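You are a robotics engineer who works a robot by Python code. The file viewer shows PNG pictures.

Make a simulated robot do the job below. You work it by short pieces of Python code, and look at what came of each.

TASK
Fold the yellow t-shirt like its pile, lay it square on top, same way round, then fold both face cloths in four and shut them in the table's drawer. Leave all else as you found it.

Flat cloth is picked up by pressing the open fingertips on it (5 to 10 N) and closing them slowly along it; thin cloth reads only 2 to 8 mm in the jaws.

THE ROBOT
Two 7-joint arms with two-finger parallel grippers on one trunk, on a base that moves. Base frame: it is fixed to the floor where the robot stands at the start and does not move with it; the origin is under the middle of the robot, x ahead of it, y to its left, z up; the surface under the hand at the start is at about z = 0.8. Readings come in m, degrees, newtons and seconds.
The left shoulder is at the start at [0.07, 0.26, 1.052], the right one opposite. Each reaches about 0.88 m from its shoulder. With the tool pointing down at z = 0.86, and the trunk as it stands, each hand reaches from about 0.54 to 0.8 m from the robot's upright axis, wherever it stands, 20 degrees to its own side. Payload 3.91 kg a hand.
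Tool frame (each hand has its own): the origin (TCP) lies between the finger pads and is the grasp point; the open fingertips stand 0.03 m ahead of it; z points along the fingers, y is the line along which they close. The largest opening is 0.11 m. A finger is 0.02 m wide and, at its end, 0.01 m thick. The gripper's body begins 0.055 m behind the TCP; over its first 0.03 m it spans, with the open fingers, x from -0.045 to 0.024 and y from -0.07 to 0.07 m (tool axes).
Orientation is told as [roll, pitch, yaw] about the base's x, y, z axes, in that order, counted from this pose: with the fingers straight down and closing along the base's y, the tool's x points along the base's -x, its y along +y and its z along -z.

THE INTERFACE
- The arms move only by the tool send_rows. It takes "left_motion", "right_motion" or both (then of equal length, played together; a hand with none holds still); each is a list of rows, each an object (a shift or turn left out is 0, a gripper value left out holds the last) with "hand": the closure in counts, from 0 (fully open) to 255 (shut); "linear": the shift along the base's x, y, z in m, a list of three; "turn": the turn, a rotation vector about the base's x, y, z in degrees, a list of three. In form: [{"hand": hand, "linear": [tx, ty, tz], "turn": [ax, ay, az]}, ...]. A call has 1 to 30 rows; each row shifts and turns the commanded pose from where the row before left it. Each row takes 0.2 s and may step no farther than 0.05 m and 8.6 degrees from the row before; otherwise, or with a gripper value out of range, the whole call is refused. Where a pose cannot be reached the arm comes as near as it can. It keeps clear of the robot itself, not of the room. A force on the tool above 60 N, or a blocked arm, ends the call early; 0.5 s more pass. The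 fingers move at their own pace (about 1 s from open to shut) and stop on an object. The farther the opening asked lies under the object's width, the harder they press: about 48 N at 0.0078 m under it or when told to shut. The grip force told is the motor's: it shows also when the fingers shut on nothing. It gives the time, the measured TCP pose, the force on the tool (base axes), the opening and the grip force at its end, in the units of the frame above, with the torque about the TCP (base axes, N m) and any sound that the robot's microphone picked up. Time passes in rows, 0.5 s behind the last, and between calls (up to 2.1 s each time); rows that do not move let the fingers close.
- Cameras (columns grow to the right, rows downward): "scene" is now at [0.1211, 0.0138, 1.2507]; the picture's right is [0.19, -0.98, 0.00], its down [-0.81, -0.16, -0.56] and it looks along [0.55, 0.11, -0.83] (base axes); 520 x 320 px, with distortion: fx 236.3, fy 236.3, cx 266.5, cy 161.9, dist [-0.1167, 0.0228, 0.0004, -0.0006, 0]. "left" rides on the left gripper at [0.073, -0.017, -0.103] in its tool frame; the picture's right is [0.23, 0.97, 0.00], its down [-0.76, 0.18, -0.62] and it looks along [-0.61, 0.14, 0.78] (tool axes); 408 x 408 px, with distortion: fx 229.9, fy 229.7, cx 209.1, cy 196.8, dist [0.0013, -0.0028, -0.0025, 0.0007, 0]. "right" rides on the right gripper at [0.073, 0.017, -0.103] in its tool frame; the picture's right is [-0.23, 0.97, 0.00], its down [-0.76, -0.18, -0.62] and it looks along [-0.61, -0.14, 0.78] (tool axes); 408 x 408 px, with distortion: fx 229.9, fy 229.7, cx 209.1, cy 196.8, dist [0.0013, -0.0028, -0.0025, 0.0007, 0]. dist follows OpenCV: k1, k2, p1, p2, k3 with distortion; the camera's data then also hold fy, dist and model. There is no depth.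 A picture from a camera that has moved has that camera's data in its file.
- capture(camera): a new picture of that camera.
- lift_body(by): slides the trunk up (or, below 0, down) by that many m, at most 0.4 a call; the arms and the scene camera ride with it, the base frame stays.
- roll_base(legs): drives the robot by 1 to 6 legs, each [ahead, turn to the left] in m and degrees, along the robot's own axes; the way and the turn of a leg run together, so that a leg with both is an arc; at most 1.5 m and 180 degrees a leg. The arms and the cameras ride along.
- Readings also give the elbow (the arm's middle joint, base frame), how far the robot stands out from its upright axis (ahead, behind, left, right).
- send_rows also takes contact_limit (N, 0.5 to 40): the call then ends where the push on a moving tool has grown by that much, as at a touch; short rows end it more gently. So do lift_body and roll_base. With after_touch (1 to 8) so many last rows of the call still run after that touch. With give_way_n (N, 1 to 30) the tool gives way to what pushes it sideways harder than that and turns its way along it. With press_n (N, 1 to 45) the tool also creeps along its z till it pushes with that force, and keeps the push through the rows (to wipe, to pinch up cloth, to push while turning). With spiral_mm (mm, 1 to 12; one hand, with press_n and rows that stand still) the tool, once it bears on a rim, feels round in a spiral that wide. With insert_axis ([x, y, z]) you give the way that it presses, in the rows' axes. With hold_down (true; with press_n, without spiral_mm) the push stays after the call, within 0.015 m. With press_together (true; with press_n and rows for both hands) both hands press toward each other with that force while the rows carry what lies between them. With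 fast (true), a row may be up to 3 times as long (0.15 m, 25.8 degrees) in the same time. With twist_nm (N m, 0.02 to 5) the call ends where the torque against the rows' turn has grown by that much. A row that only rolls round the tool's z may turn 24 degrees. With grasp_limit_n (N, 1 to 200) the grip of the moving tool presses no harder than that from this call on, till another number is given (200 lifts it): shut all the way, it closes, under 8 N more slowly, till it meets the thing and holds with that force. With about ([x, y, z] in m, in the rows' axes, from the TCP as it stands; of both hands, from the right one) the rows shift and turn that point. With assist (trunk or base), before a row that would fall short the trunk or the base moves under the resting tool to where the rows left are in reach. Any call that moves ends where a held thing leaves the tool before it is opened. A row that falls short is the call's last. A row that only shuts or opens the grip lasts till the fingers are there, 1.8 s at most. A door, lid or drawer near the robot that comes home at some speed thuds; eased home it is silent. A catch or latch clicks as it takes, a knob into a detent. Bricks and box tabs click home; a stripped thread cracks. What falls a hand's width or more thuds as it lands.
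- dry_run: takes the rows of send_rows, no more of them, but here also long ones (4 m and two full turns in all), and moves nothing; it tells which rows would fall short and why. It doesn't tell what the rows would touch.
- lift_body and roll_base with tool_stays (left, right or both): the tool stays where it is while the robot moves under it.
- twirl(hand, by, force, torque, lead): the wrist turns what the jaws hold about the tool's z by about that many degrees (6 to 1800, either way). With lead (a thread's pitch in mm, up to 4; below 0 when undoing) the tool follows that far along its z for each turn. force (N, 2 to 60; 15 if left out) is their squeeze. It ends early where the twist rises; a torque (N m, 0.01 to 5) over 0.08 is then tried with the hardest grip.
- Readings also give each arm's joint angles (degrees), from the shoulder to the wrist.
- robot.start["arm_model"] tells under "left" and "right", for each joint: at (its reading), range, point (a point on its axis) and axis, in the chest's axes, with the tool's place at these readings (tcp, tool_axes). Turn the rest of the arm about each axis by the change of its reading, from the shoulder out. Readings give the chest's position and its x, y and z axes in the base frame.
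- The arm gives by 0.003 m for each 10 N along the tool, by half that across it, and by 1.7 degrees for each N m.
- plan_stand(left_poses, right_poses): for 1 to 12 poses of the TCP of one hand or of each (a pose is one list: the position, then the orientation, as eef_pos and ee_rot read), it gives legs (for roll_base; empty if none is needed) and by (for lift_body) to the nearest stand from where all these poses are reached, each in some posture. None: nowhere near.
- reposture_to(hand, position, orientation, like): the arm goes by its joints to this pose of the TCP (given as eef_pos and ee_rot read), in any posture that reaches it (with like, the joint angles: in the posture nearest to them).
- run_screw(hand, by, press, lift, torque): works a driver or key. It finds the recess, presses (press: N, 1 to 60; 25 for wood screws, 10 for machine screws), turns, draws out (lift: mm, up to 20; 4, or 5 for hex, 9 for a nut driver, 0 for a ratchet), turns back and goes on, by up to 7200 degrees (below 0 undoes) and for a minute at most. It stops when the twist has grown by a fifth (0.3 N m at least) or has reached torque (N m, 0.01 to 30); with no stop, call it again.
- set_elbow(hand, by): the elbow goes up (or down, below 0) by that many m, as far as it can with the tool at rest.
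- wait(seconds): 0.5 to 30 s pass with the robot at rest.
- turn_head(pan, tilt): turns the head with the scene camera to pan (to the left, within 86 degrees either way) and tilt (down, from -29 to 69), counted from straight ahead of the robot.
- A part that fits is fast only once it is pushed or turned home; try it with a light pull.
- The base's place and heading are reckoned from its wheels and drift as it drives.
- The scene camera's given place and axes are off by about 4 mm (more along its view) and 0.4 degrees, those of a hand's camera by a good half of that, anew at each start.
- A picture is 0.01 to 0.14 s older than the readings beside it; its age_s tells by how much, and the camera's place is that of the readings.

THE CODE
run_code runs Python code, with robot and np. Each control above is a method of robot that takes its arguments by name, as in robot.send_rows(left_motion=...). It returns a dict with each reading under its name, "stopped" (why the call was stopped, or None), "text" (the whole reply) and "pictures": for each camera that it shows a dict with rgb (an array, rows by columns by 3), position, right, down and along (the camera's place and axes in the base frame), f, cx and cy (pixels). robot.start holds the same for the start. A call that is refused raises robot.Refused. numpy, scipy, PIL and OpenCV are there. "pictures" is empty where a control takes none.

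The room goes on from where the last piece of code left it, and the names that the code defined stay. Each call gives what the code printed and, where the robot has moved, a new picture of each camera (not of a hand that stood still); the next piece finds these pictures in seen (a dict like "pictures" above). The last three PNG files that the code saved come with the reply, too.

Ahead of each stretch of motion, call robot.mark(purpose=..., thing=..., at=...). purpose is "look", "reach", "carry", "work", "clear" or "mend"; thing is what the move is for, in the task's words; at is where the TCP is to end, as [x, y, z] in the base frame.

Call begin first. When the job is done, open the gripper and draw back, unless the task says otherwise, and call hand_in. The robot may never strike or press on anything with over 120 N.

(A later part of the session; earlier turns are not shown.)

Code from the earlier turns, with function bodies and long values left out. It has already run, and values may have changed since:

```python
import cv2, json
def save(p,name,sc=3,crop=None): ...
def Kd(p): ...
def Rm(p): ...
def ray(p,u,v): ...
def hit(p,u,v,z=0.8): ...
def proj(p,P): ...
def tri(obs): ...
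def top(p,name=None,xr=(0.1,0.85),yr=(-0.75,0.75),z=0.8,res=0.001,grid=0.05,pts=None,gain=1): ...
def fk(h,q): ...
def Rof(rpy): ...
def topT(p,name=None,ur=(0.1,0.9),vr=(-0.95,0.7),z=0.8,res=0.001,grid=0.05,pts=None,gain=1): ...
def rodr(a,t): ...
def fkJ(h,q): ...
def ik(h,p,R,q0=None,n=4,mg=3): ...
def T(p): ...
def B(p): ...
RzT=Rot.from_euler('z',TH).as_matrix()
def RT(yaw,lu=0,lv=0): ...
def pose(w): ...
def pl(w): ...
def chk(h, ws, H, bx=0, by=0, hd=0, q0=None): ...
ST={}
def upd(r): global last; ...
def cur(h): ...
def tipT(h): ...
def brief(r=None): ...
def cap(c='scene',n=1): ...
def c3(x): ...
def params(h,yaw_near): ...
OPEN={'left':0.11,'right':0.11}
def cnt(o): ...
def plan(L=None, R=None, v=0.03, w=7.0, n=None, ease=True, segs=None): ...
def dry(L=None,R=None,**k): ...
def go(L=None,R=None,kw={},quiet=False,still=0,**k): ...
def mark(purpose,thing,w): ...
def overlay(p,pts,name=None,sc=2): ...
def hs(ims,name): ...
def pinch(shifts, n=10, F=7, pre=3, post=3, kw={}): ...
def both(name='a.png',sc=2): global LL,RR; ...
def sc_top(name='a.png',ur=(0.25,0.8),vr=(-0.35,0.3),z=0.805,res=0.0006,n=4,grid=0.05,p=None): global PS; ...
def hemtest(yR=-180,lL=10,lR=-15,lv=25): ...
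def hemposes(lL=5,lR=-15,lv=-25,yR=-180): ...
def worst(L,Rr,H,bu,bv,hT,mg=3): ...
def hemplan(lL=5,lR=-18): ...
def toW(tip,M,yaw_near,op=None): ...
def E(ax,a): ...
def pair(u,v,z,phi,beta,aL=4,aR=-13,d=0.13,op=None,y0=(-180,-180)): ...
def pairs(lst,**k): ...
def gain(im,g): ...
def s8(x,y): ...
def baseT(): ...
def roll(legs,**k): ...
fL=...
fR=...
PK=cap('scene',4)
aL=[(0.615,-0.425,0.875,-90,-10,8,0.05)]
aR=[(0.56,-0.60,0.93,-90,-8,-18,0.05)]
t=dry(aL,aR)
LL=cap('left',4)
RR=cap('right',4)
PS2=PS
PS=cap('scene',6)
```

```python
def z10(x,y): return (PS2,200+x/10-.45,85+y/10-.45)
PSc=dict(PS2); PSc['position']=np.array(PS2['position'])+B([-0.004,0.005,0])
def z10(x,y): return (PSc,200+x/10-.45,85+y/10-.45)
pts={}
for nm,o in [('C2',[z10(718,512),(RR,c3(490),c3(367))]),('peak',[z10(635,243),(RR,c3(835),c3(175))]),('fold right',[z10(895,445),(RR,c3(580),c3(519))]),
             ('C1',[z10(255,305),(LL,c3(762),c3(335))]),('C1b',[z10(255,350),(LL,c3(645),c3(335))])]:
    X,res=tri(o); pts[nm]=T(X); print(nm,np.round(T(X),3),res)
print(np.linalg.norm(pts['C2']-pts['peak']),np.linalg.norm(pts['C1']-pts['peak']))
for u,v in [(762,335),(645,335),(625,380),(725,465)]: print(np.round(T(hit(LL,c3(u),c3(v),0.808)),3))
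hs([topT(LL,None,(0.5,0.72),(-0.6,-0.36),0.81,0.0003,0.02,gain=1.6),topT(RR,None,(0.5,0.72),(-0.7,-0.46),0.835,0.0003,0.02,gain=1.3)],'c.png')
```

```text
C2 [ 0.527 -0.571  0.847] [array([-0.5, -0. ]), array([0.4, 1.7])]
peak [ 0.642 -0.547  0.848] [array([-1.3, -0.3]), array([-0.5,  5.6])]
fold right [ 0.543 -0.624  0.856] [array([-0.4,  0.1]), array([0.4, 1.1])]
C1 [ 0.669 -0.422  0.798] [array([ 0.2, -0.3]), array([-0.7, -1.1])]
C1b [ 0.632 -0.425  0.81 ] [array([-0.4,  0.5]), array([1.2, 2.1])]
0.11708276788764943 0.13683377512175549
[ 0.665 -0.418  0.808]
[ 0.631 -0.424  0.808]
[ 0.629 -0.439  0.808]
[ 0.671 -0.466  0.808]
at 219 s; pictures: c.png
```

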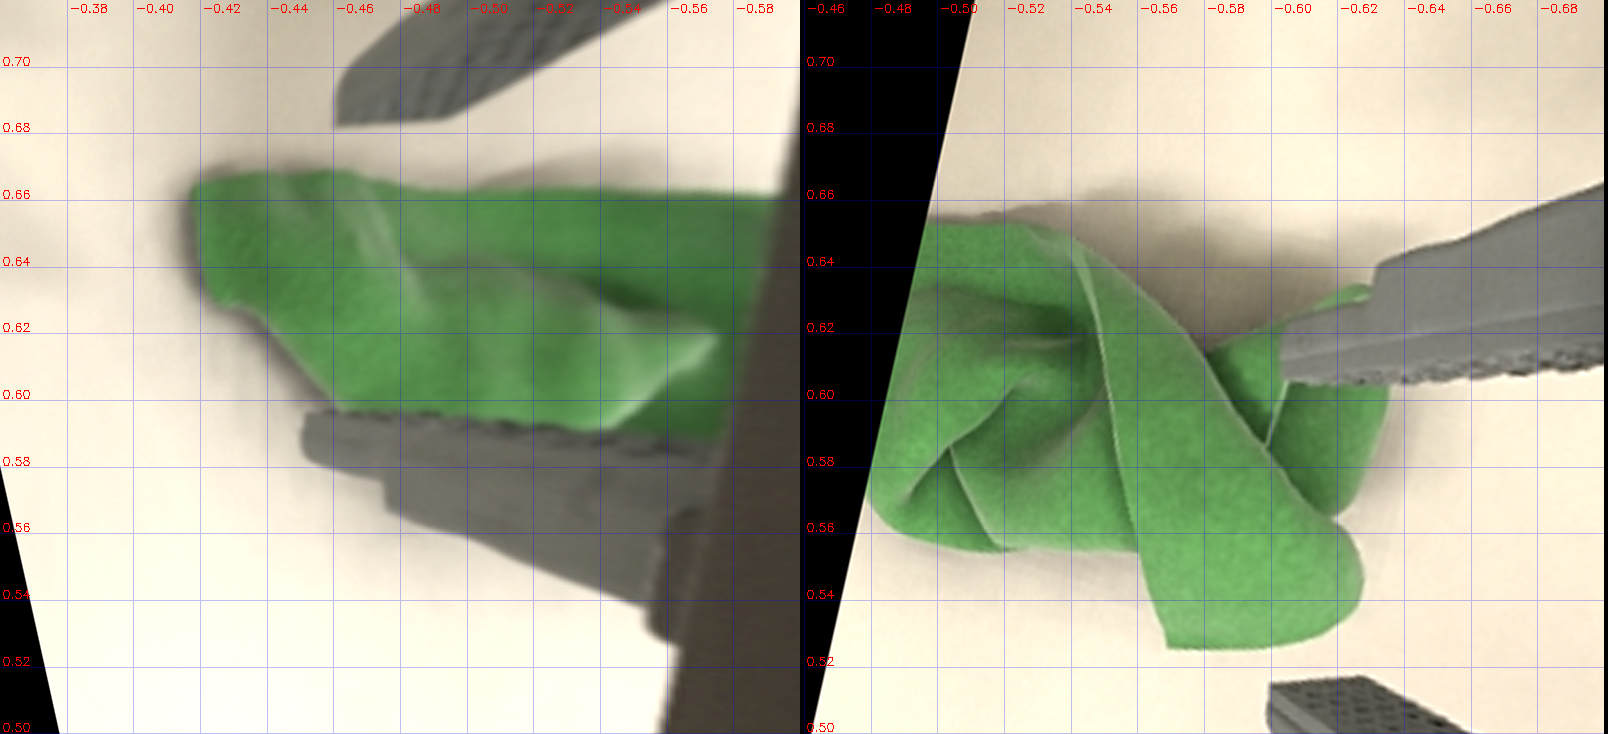

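```python
def WM(tip,M,yn,op): return toW(tip,M,yn,op)
MR=E('z',-22)@E('y',-60)@E('z',-90)
fdir=-MR[:,2]; print(fdir)
gC2=np.array([0.545,-0.588,0.845])
aR=[WM(gC2-0.06*fdir,MR,-110,0.05)]
aL=[(0.645,-0.434,0.832,-90,0,0,0.028)]
t=dry(aL+[(0.645,-0.434,0.803)],aR+[WM(gC2,MR,-110,0.05)])
mark("reach","green face cloth",aL[-1])
if 'every' in t: go(aL,aR)
LL=cap('left',3);RR=cap('right',3)
hs([overlay(dict(LL,rgb=gain(LL['rgb'],1.6)),[(0.661,-0.434,0.805),(0.629,-0.434,0.805)]),overlay(dict(RR,rgb=gain(RR['rgb'],1.3)),[pts['C2'],gC2])],'b.png')
topT(LL,'c.png',(0.56,0.72),(-0.54,-0.36),0.807,0.0003,0.01,gain=1.6);
```

```text
[ 0.80296477 -0.32441883 -0.5       ]
17 rows: right hand would fall short: row 9, 10, 11, 12 (row 9: the arm would meet the robot's body; short by 0.008 m and 4.0 degrees; another posture of the arm reaches the last pose; with assist the robot looks for a place from which the rows are in reach)
at 219 s; pictures: scene, b.png, c.png
```

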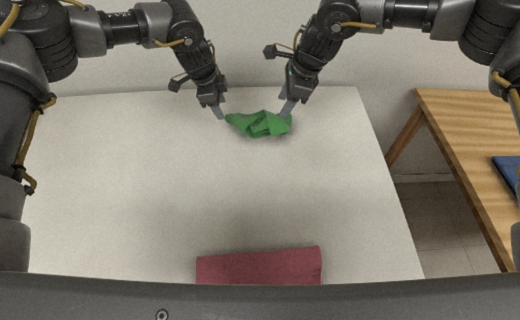

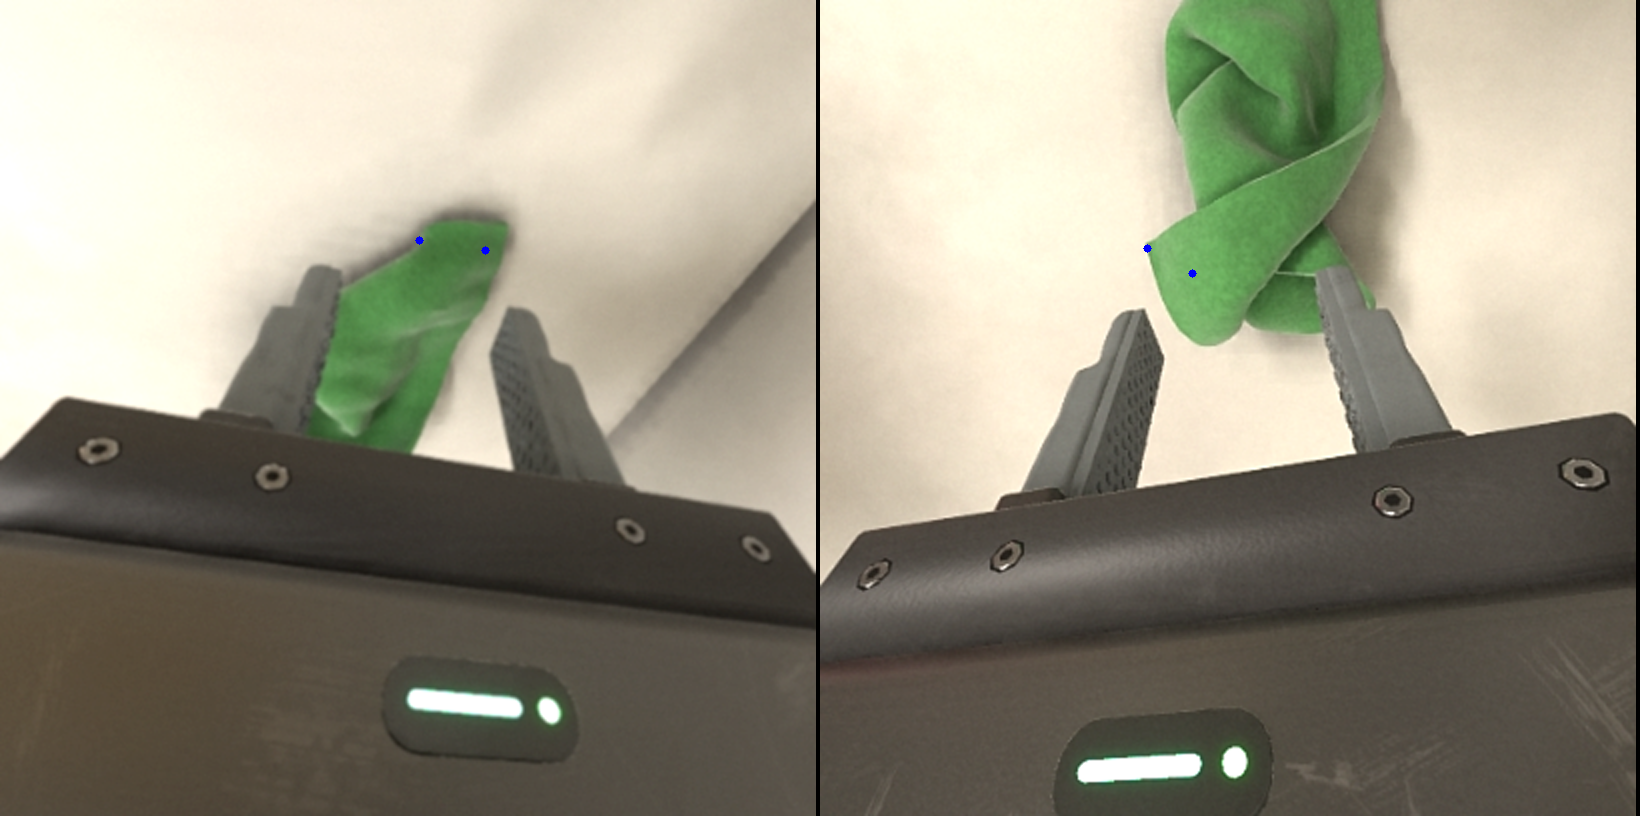

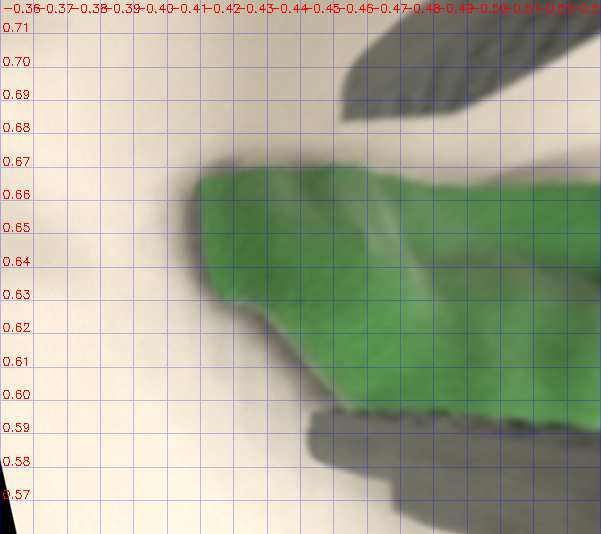

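```python
MR=E('z',-8)@E('y',-56)@E('z',-90); fdir=-MR[:,2]
gC2=np.array([0.547,-0.586,0.844])
aR=[WM(gC2-0.05*fdir,MR,-100,0.05)]
aL=[(0.648,-0.433,0.832,-90,0,0,0.04)]
t=dry(aL+[(0.648,-0.433,0.803)],aR+[WM(gC2,MR,-100,0.05)])
if 'every' in t:
    go(aL,aR)
    LL=cap('left',3);RR=cap('right',3)
    hs([overlay(dict(LL,rgb=gain(LL['rgb'],1.6)),[(0.6695,-0.433,0.805),(0.6265,-0.433,0.805)]),overlay(dict(RR,rgb=gain(RR['rgb'],1.3)),[pts['C2'],gC2])],'b.png')
    topT(LL,'c.png',(0.56,0.72),(-0.54,-0.36),0.807,0.0003,0.01,gain=1.6);
```

```text
14 rows: right hand would fall short: row 11 (row 11: joint 2, 5 at its end (1 is at the shoulder); short by 0.008 m and 1.0 degrees; another posture of the arm reaches the last pose; with assist the robot looks for a place from which the rows are in reach)
at 219 s; pictures: scene
```

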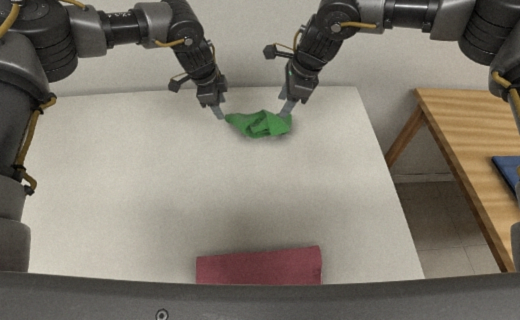

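```python
for yz,ln in [(0,56),(5,60),(10,60),(0,50),(15,65)]:
    MR=E('z',yz)@E('y',-ln)@E('z',-90); fdir=-MR[:,2]
    print(yz,ln); dry(aL+[(0.648,-0.433,0.803)],[WM(gC2-0.045*fdir,MR,-100,0.05),WM(gC2,MR,-100,0.05)])
```

```text
0 56
14 rows: every row is in reach
5 60
15 rows: every row is in reach
10 60
15 rows: every row is in reach
0 50
13 rows: every row is in reach
15 65
16 rows: right hand would fall short: row 13 (row 13: joint 3, 5 at its end (1 is at the shoulder); short by 0.008 m and 1.0 degrees; another posture of the arm reaches the last pose; with assist the robot looks for a place from which the rows are in reach)
at 219 s; pictures: scene
```

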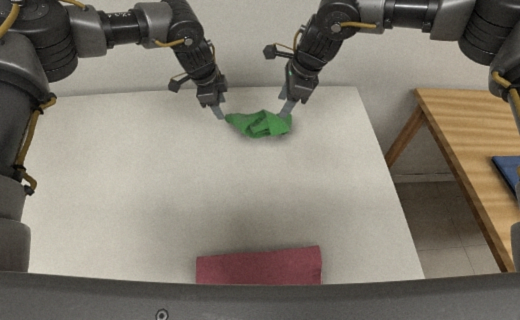

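```python
MR=E('z',0)@E('y',-56)@E('z',-90); fdir=-MR[:,2]
gC2=np.array([0.547,-0.585,0.844])
go(aL,[WM(gC2-0.045*fdir,MR,-100,0.05)])
LL=cap('left',3);RRa=RR;RR=cap('right',3)
hs([overlay(dict(LL,rgb=gain(LL['rgb'],1.6)),[(0.6695,-0.433,0.805),(0.6265,-0.433,0.805)]),overlay(dict(RR,rgb=gain(RR['rgb'],1.3)),[pts['C2'],gC2])],'b.png')
topT(LL,'c.png',(0.56,0.72),(-0.54,-0.36),0.807,0.0003,0.01,gain=1.6);
```

```text
left tipT [ 0.6486 -0.4332  0.8313] rot [-0.1, 0.0, -79.5] F [-0.2, 0.3, -0.4] w 0.0403 g 0.0 q [94, -6, -135, 33, -64, 40, 48]
right tipT [ 0.5098 -0.5846  0.8698] rot [56.0, -0.1, -79.1] F [-0.1, 0.0, 0.2] w 0.0517 g 0.0 q [104, -19, -133, 113, -82, -46, -36]
t 221.8 base [0.0579, -0.5485, 9.4] H 1.1616 ["left joints allow a turn about the tool's z of: [230.0, -130.0]", "right joints allow a turn about the tool's z of: [200.0, -130.0]"]
at 222 s; pictures: scene, right, left, b.png, c.png
```

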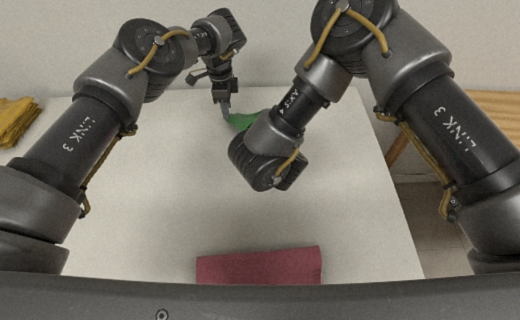

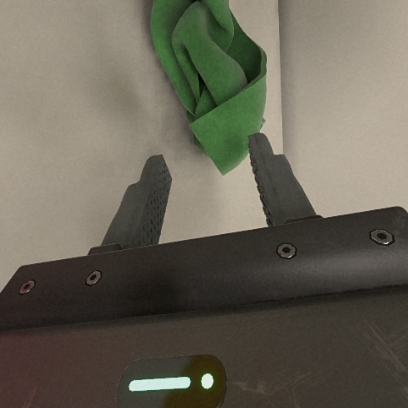

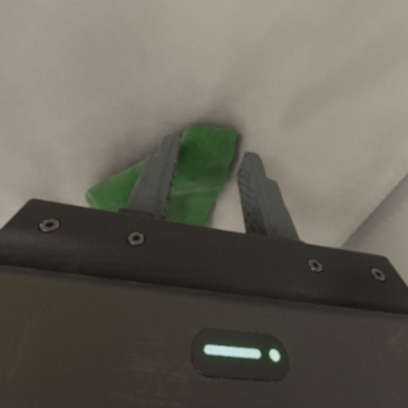

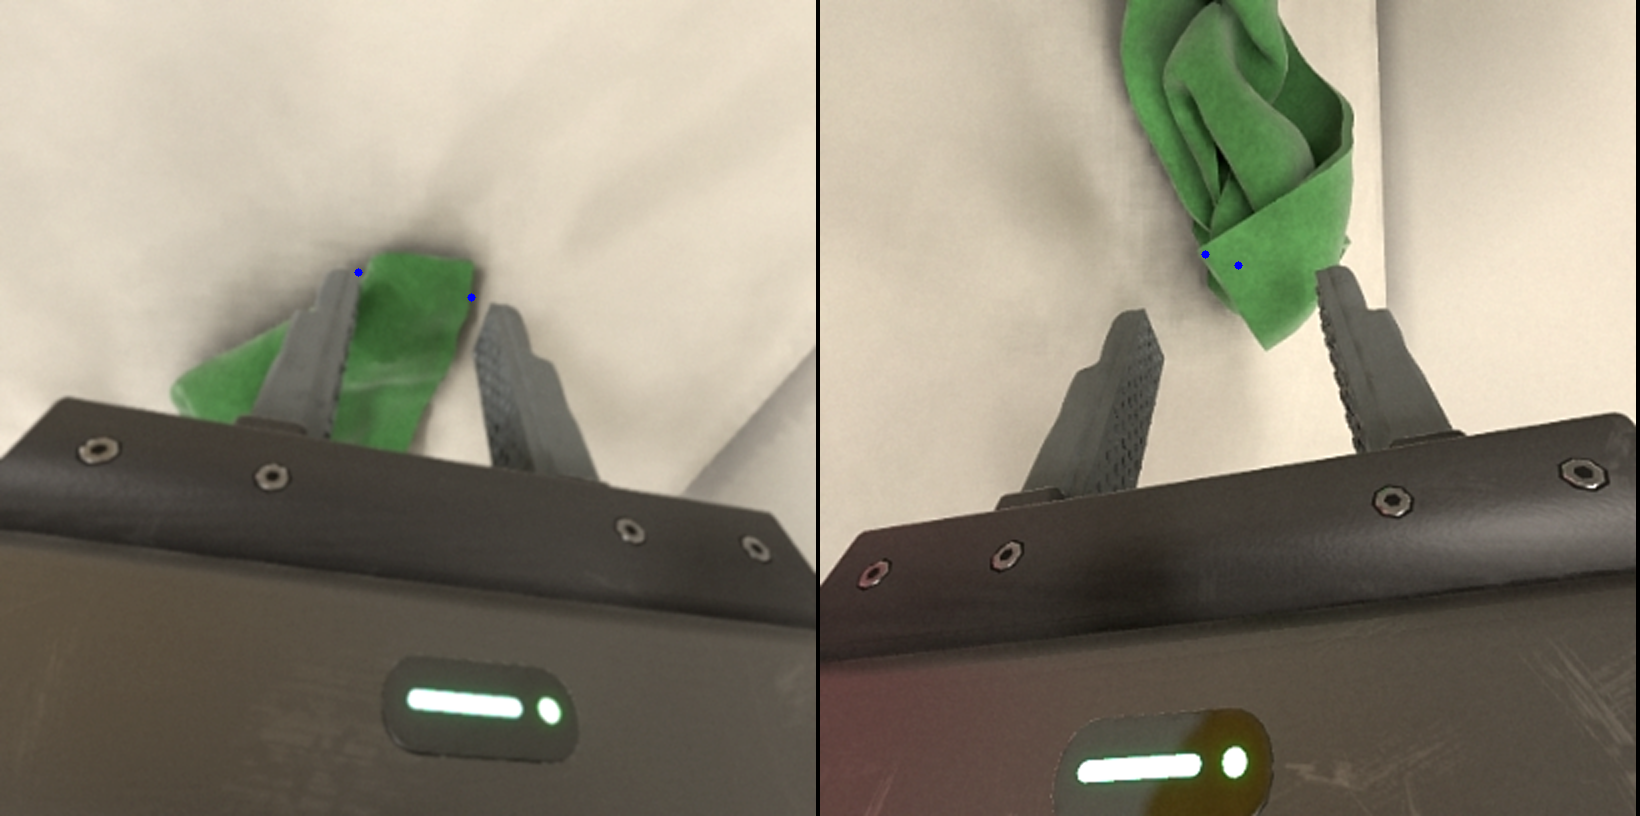

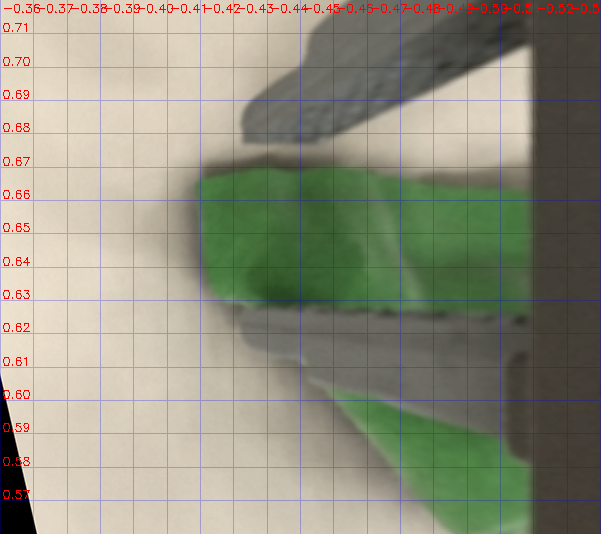

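```python
X,res=tri([(RRa,c3(490),c3(367)),(RR,189.2,122.7)]); C2=T(X); print(np.round(C2,4),res)
X,res=tri([(RRa,c3(565),c3(515)),(RR,223.7,174.5)]); print(np.round(T(X),4),res)
g=C2+np.array([0.023,-0.014,0.0]); print(g)
mark("reach","green face cloth",WM(g,MR,-100,0.05))
go([(0.647,-0.431,0.805)],[WM(g,MR,-100,0.05)],n=6)
both('c.png')
```

```text
[ 0.5275 -0.5691  0.8444] [array([ 0.1, -0.7]), array([0.1, 1. ])]
[ 0.5388 -0.6195  0.856 ] [array([ 0.1, -0.4]), array([0. , 0.5])]
[ 0.55053199 -0.58313825  0.84439946]
left tipT [ 0.6463 -0.4312  0.8057] rot [0.0, 0.0, -79.5] F [-0.1, 0.3, -0.2] w 0.0403 g 0.0 q [91, -6, -135, 32, -62, 38, 49]
right tipT [ 0.5503 -0.5833  0.8447] rot [56.0, -0.2, -79.7] F [0.0, -0.2, 0.3] w 0.0517 g 0.0 q [99, -13, -132, 103, -74, -50, -54]
t 223.5 base [0.0579, -0.5485, 9.4] H 1.1609 ["left joints allow a turn about the tool's z of: [230.0, -130.0]", "right joints allow a turn about the tool's z of: [230.0, -120.0]"]
at 224 s; pictures: scene, right, left, c.png
```

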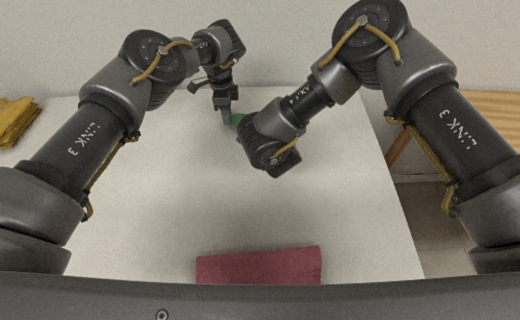

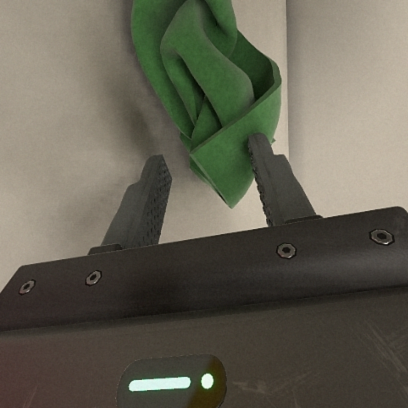

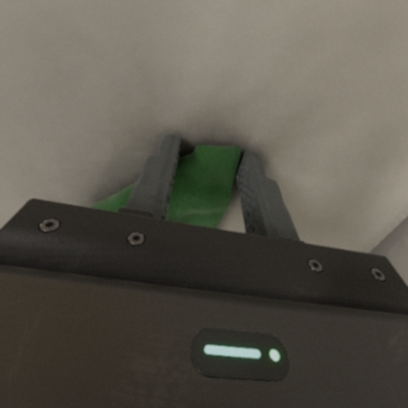

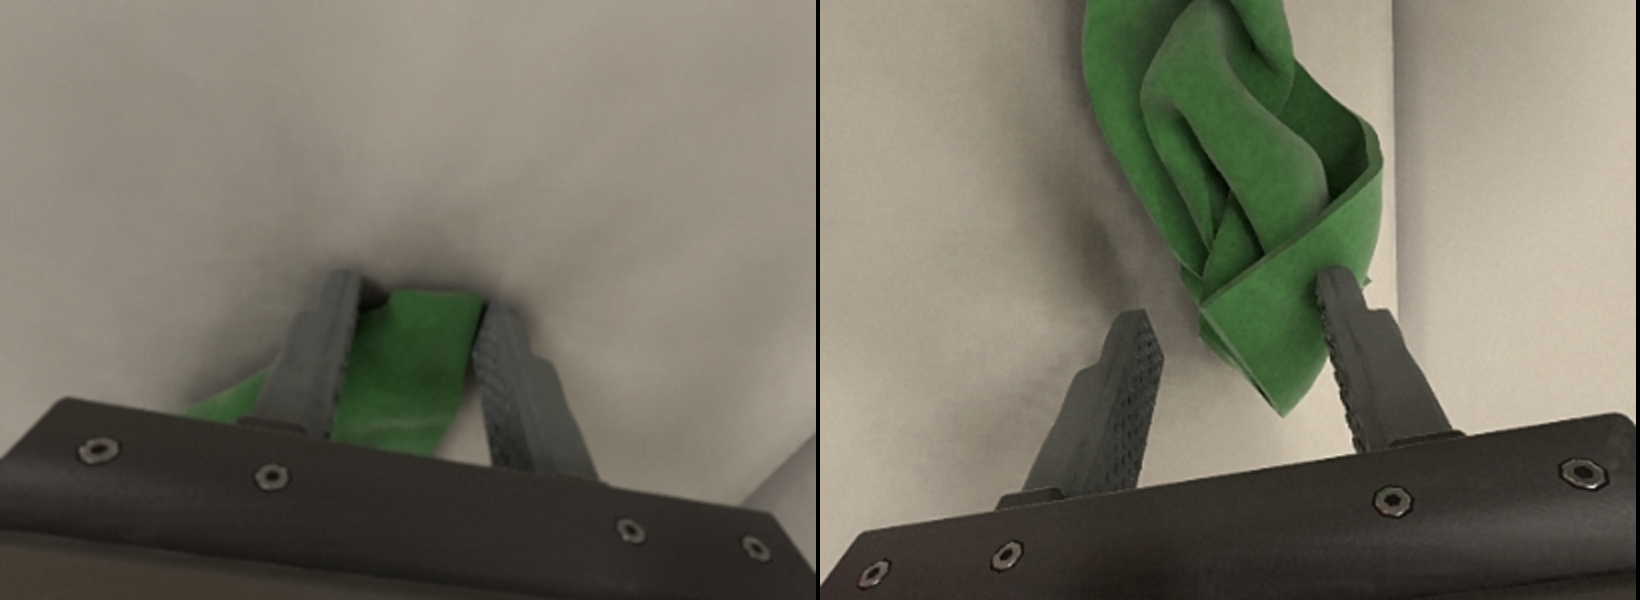

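```python
upd(robot.send_rows(right_motion=[{'hand':cnt(0.05*(1-(i+1)/4))} for i in range(4)]+[{'hand':255}])); OPEN['right']=0
pinch({'left':(0,0)},n=9,pre=3,F=6)
both('c.png')
```

```text
left tipT [ 0.647  -0.4317  0.8033] rot [-0.3, 0.2, -79.4] F [-1.0, 1.0, 6.2] w 0.0077 g 27.8 q [90, -8, -138, 29, -62, 41, 49]
right tipT [ 0.5498 -0.5836  0.8449] rot [56.1, 0.3, -79.8] F [0.0, 0.0, 0.4] w 0.0042 g 48.7 q [99, -13, -132, 103, -74, -50, -53]
t 231.1 base [0.0579, -0.5485, 9.4] H 1.1609 ["left joints allow a turn about the tool's z of: [230.0, -130.0]"]
at 231 s; pictures: scene, right, left, c.png
```

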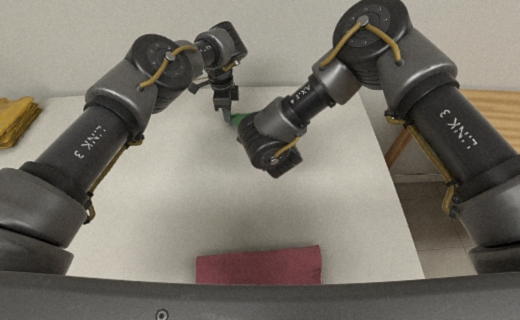

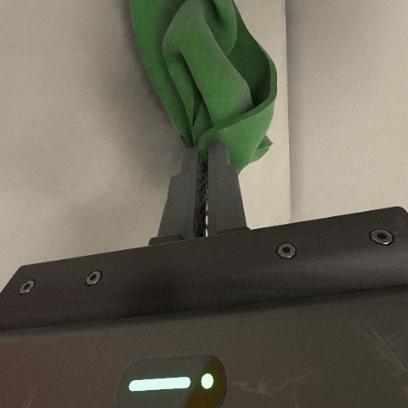

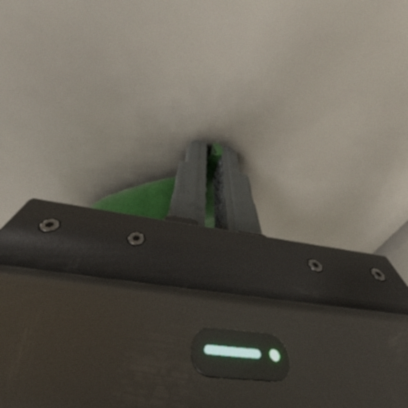

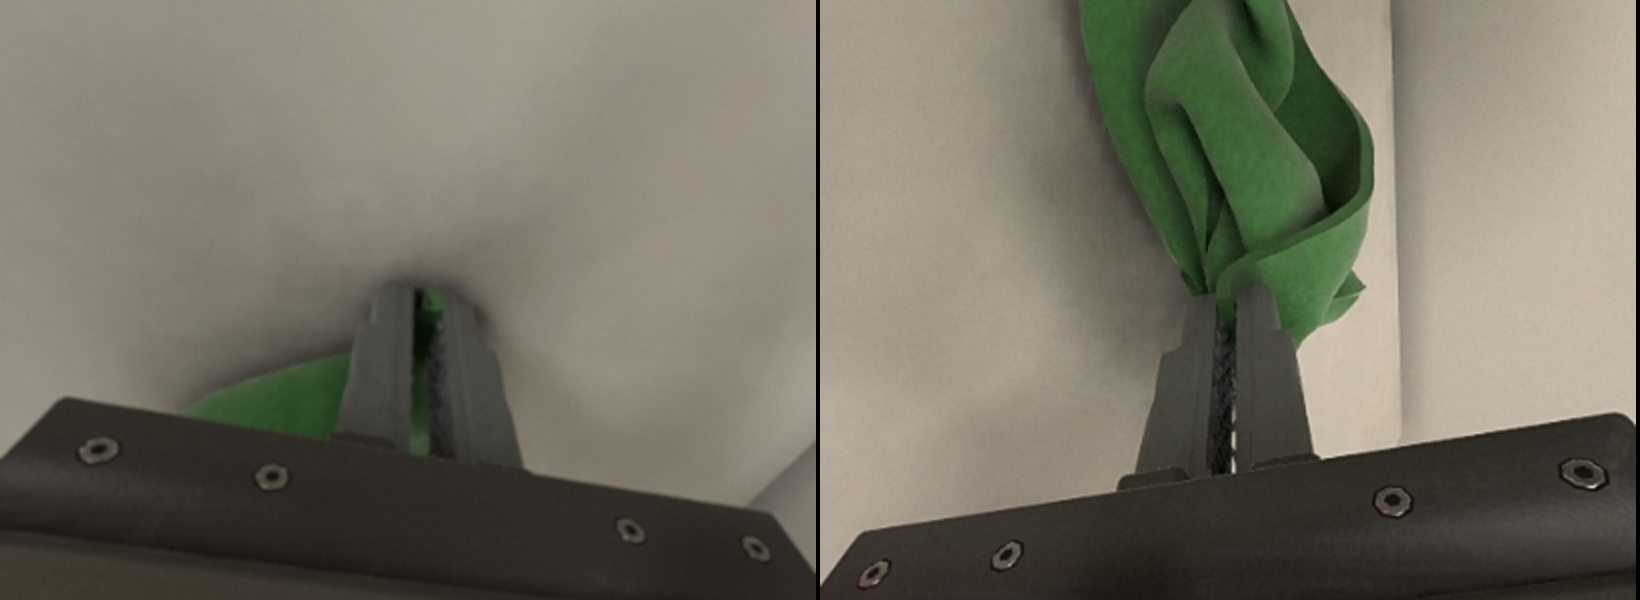

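```python
fL=[(0.63,-0.428,0.90,-90,0,0),(0.56,-0.42,1.04,-90,0,0),(0.52,-0.41,1.125,-90,0,0)]
fR=[(0.575,-0.60,0.93,-90,-35,-15),(0.555,-0.63,1.05,-90,-10,-40),(0.52,-0.64,1.125,-90,0,-48)]
t=dry(fL,fR,v=0.025,w=6)
mark("work","green face cloth",fL[-1])
if 'every' in t:
    go(fL,fR,v=0.025,w=6)
    both('b.png'); PS=cap('scene',4); save(gain(PS['rgb'],1.3),'a.png',5,(140,0,400,220))
```

```text
17 rows: every row is in reach
left tipT [ 0.5188 -0.41    1.1221] rot [0.1, 0.2, -79.4] F [-0.3, 0.2, -0.5] w 0.0068 g 24.0 q [135, 9, -125, 82, -72, 47, 67]
right tipT [ 0.5204 -0.6402  1.1247] rot [0.7, 48.0, -78.7] F [-0.2, -0.4, -0.3] w 0.0035 g 48.7 q [114, 35, -100, 93, -41, 39, -99]
t 235.0 base [0.0579, -0.5485, 9.4] H 1.1621 ["left joints allow a turn about the tool's z of: [250.0, -110.0]", "right joints allow a turn about the tool's z of: [280.0, -90.0]"]
at 236 s; pictures: scene, right, left, b.png, a.png
```

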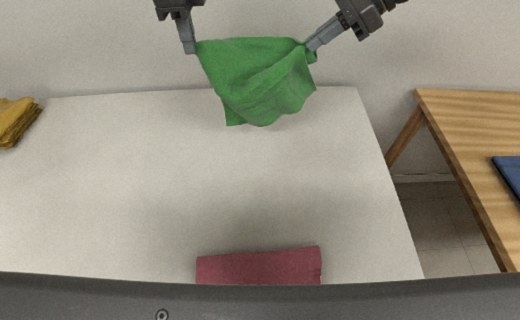

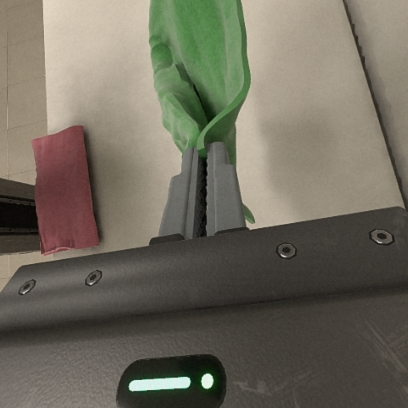

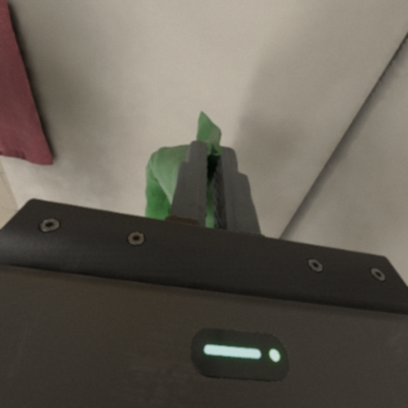

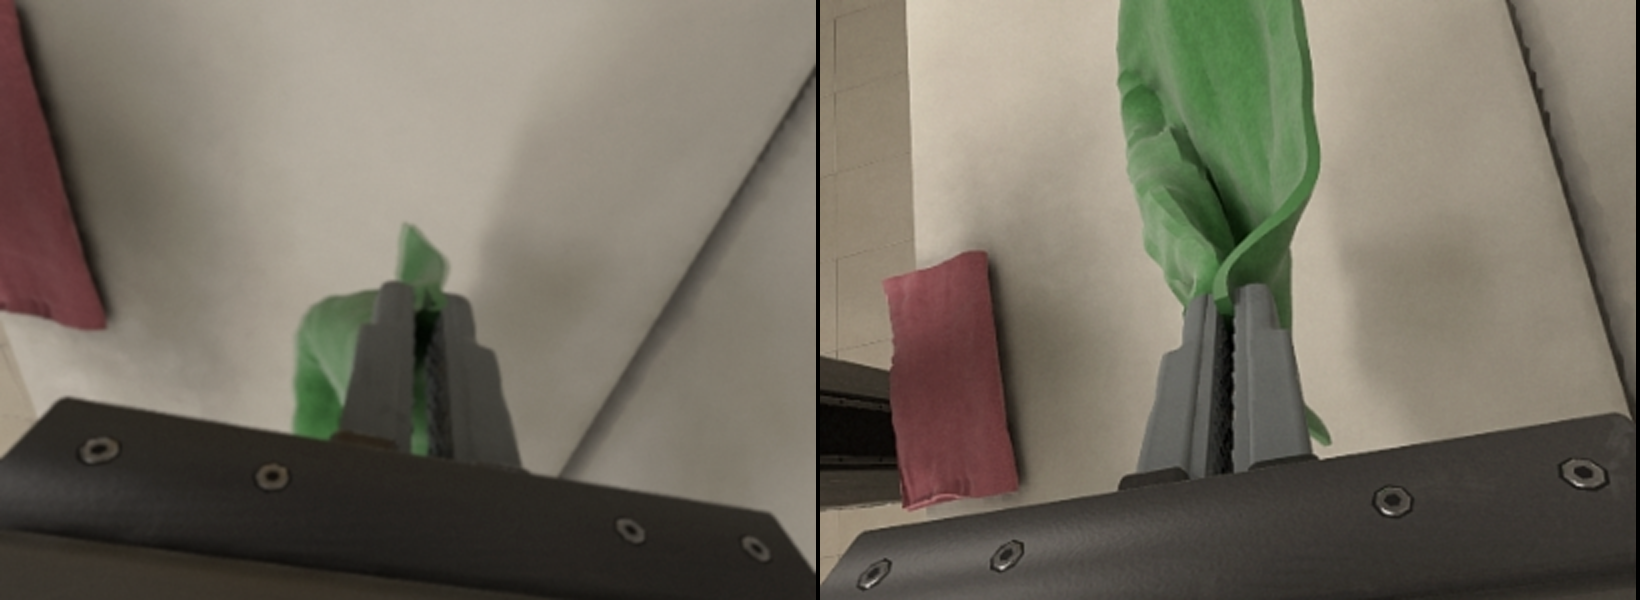

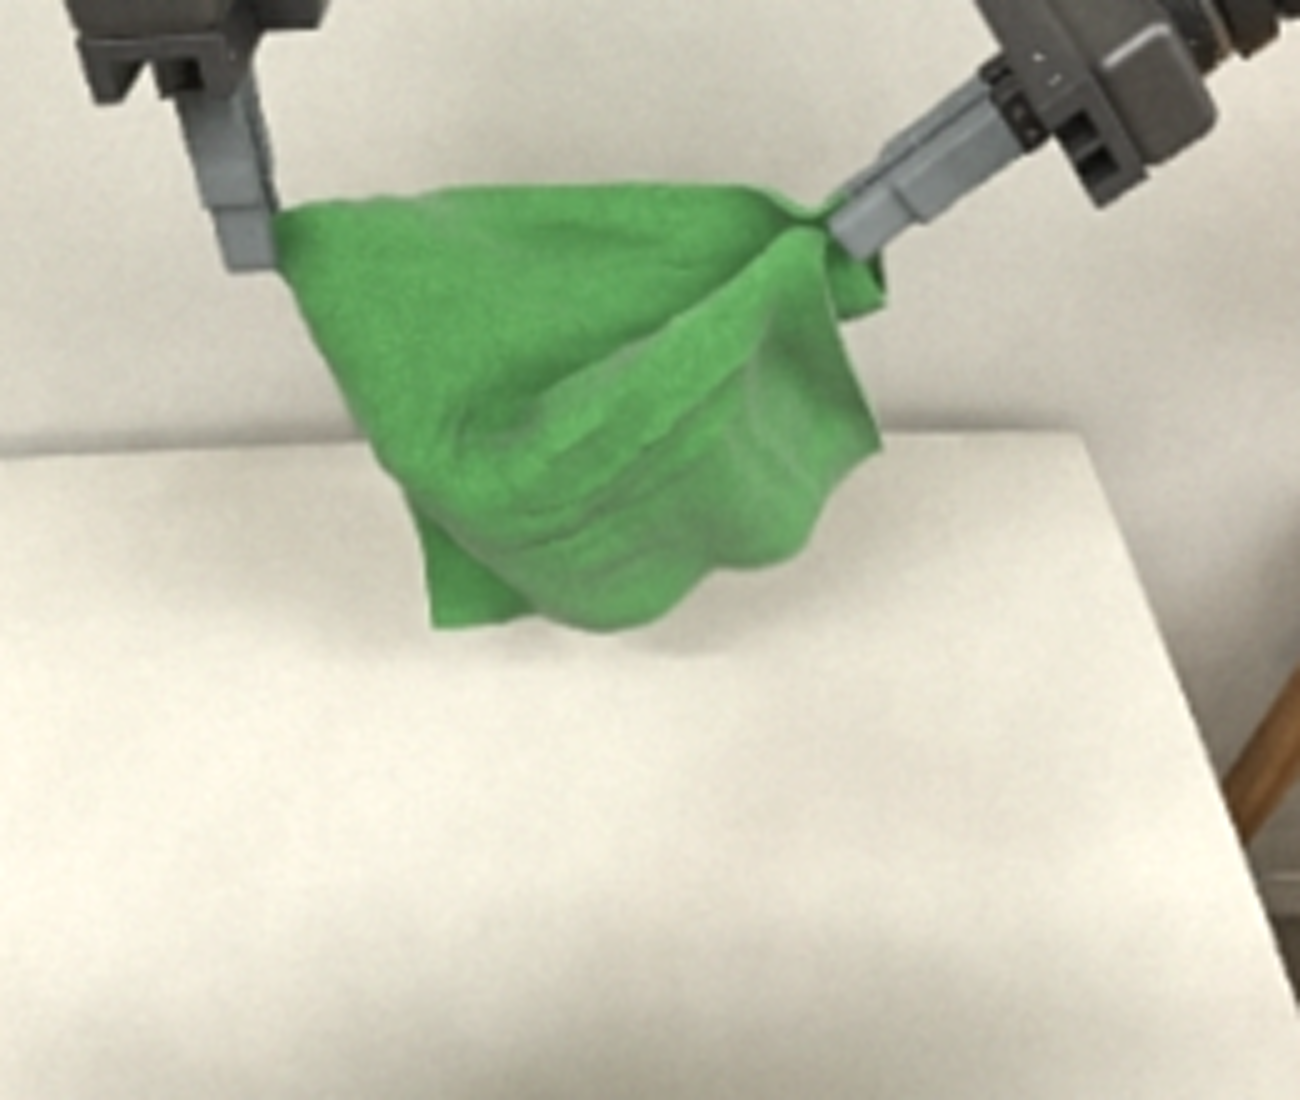

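```python
def gpts(w,h):
    R=RzT.T@RT(*w[3:6]); o=(w[6] if len(w)>6 and w[6] is not None else 0.0)/2+0.012
    P=[(x,y,z) for x in(-0.045,0.024) for y in(-0.07,0.07) for z in(-0.085,-0.115)]+[(x,y,0) for x in(-0.01,0.01) for y in(-o,o)]
    cy=-0.017 if h=='left' else 0.017
    P+=[(0.073+a,cy+b,-0.133+c) for a in(-.022,.022) for b in(-.022,.022) for c in(-.022,.01)]
    P+=[(0.055*np.cos(a),0.055*np.sin(a),z) for a in np.arange(0,6.28,0.5) for z in(-0.17,-0.25)]
    return np.array(w[:3])+np.array(P)@R.T
def low(w,h): P=gpts(w,h); return np.round([P[:8,2].min(),P[8:12,2].min(),P[12:20,2].min(),P[20:,2].min()],3)
def MRh(b,s=48): return E('y',-b)@E('x',s)@E('z',-90)
fL=[(0.58,-0.41,1.07,-90,0,0),(0.53,-0.41,0.98,-90,-10,0),(0.44,-0.41,0.89,-90,-20,0),(0.385,-0.41,0.845,-90,-25,0)]
fR=[WM((0.58,-0.642,1.07),MRh(5),-90,None),WM((0.53,-0.644,0.98),MRh(20),-90,None),WM((0.44,-0.645,0.895),MRh(40),-90,None),WM((0.385,-0.645,0.855),MRh(52),-90,None)]
print(low(fR[-1][:6]+(0.04,),'right'),low(fL[-1],'left'))
t=dry(fL,fR,v=0.022,w=6)
mark("mend","green face cloth",fR[-1])
if 'every' in t:
    go(fL,fR,v=0.022,w=6)
    both('b.png'); PS=cap('scene',4); save(gain(PS['rgb'],1.3),'a.png',5,(140,60,400,260))
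```

```text
[0.814 0.825 0.925 0.876] [0.892 0.84  0.94  0.976]
20 rows: right hand would fall short: row 19, 20 (row 19: joint 7 at its end (1 is at the shoulder); short by 0.014 m and 2.0 degrees; the last pose is in reach with the trunk moved by -0.05 m; with assist the robot looks for a place from which the rows are in reach)
at 236 s; pictures: scene
```

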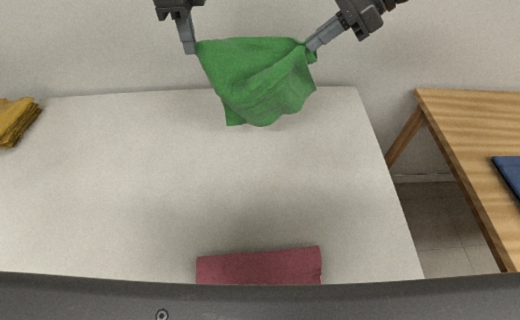

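```python
fL=[(0.59,-0.41,1.07,-90,0,0),(0.545,-0.41,0.98,-90,-10,0),(0.465,-0.41,0.89,-90,-20,0),(0.41,-0.41,0.845,-90,-25,0)]
fR=[WM((0.59,-0.642,1.07),MRh(5,46),-90,None),WM((0.545,-0.644,0.98),MRh(20,42),-90,None),WM((0.465,-0.645,0.895),MRh(38,36),-90,None),WM((0.41,-0.645,0.853),MRh(52,32),-90,None)]
print(low(fR[-1][:6]+(0.04,),'right'),low(fL[-1],'left'))
t=dry(fL,fR,v=0.022,w=6)
mark("mend","green face cloth",fR[-1])
if 'every' in t:
    go(fL,fR,v=0.022,w=6)
    both('b.png'); PS=cap('scene',4); save(gain(PS['rgb'],1.3),'a.png',5,(140,60,400,260))
```

```text
[0.828 0.825 0.93  0.896] [0.892 0.84  0.94  0.976]
20 rows: every row is in reach
left tipT [ 0.4107 -0.4097  0.8452] rot [25.0, -0.4, -79.3] F [0.2, 0.6, -0.7] w 0.0068 g 24.3 q [109, 8, -129, 135, -63, -31, 122]
right tipT [ 0.4097 -0.6442  0.8526] rot [56.2, 19.3, -53.3] F [-0.1, 0.0, 0.4] w 0.0035 g 47.9 q [24, 37, -44, 138, -42, -57, -171]
t 242.2 base [0.0579, -0.5485, 9.4] H 1.1607 ["left joints allow a turn about the tool's z of: [290.0, -50.0]", "right joints allow a turn about the tool's z of: [350.0, 0.0]"]
at 242 s; pictures: scene, right, left, b.png, a.png
```

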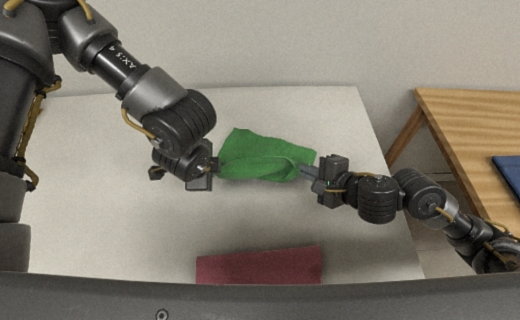

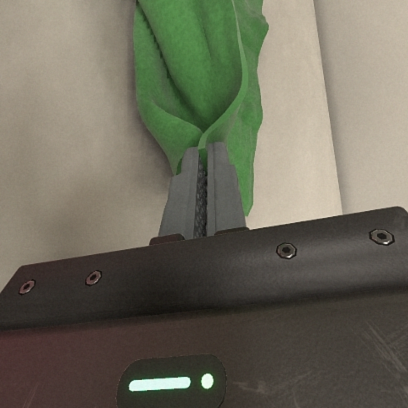

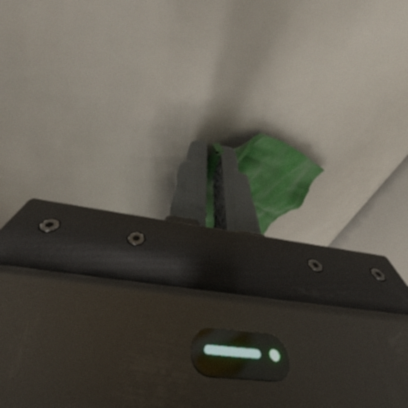

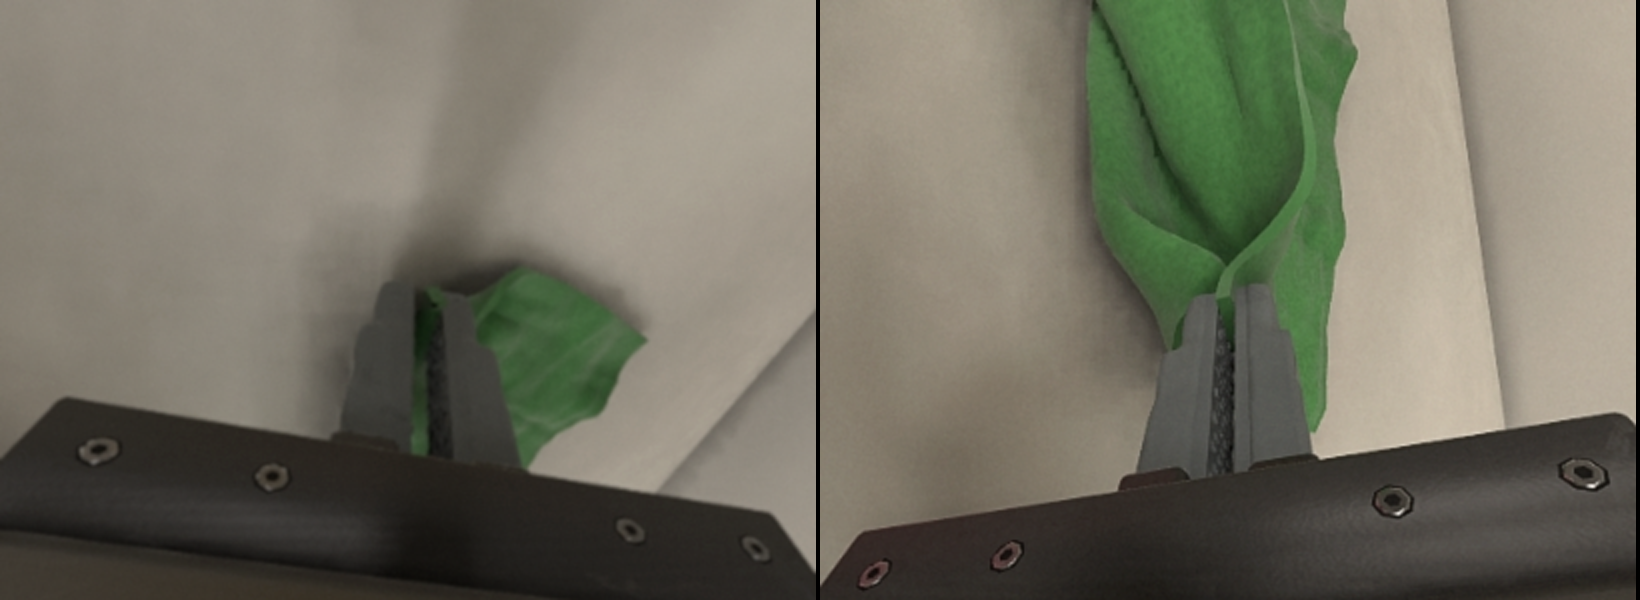

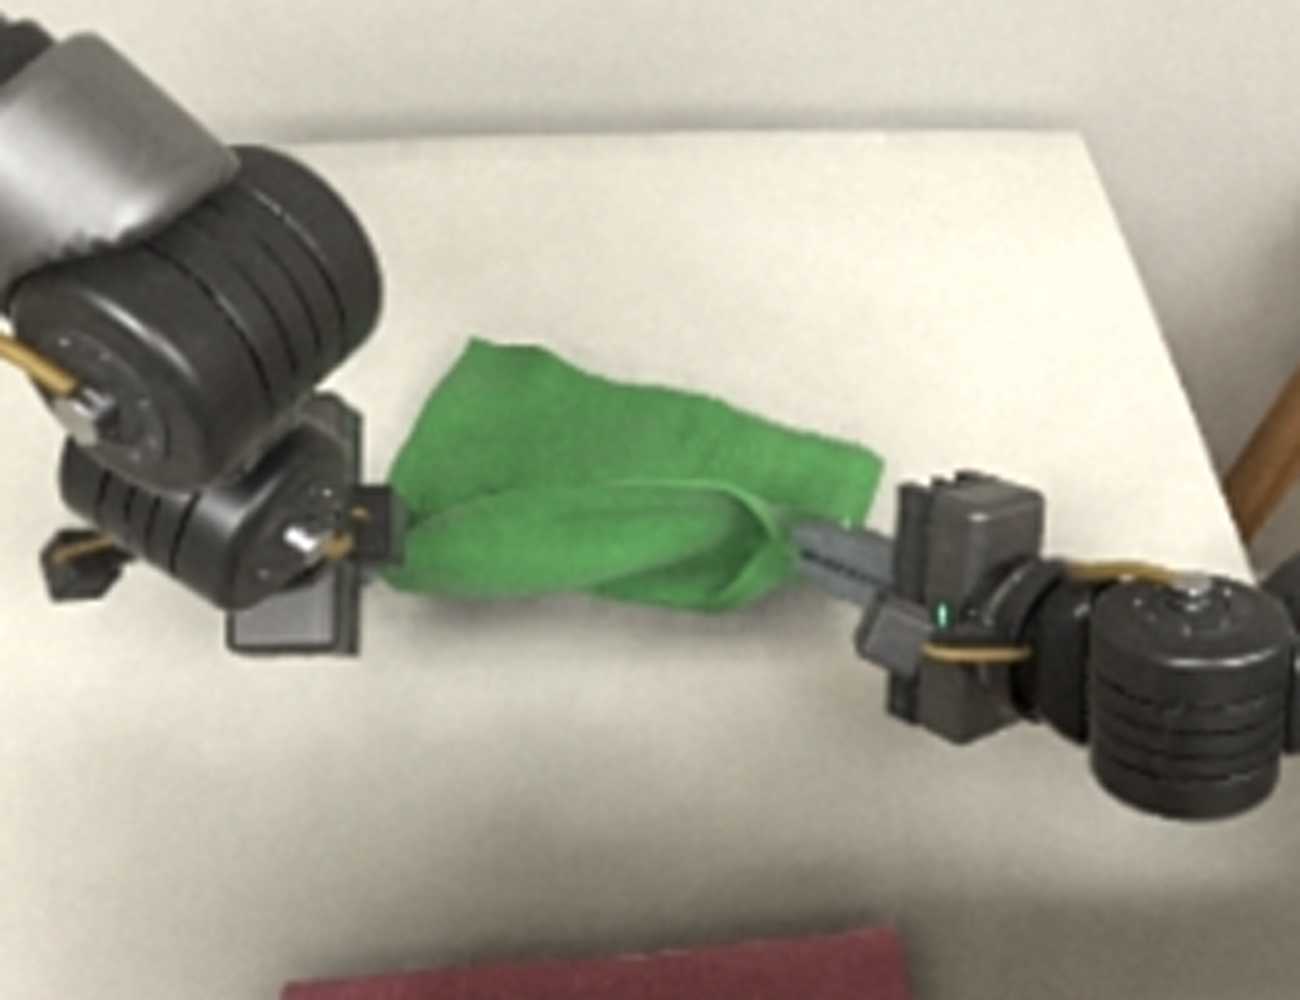

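```python
print('elbow',T(ST['right_elbow']))
upd(robot.send_rows(right_motion=[{'hand':cnt(0.022)}])); OPEN['right']=0.022; brief()
both('b.png'); PS=cap('scene',4); save(gain(PS['rgb'],1.3),'a.png',8,(200,110,360,210))
```

```text
elbow [ 0.16590487 -1.02704458  0.884     ]
left tipT [ 0.4105 -0.4096  0.8453] rot [25.0, -0.4, -79.3] F [0.1, 0.6, -0.8] w 0.0068 g 24.9 q [109, 8, -129, 135, -63, -31, 122]
right tipT [ 0.4097 -0.6443  0.8534] rot [56.1, 19.3, -53.3] F [0.0, -0.1, 0.4] w 0.0216 g 0.0 q [24, 37, -44, 138, -42, -57, -170]
t 242.8 base [0.0579, -0.5485, 9.4] H 1.1607 ["right joints allow a turn about the tool's z of: [350.0, 0.0]"]
at 243 s; pictures: scene, right, b.png, a.png
```

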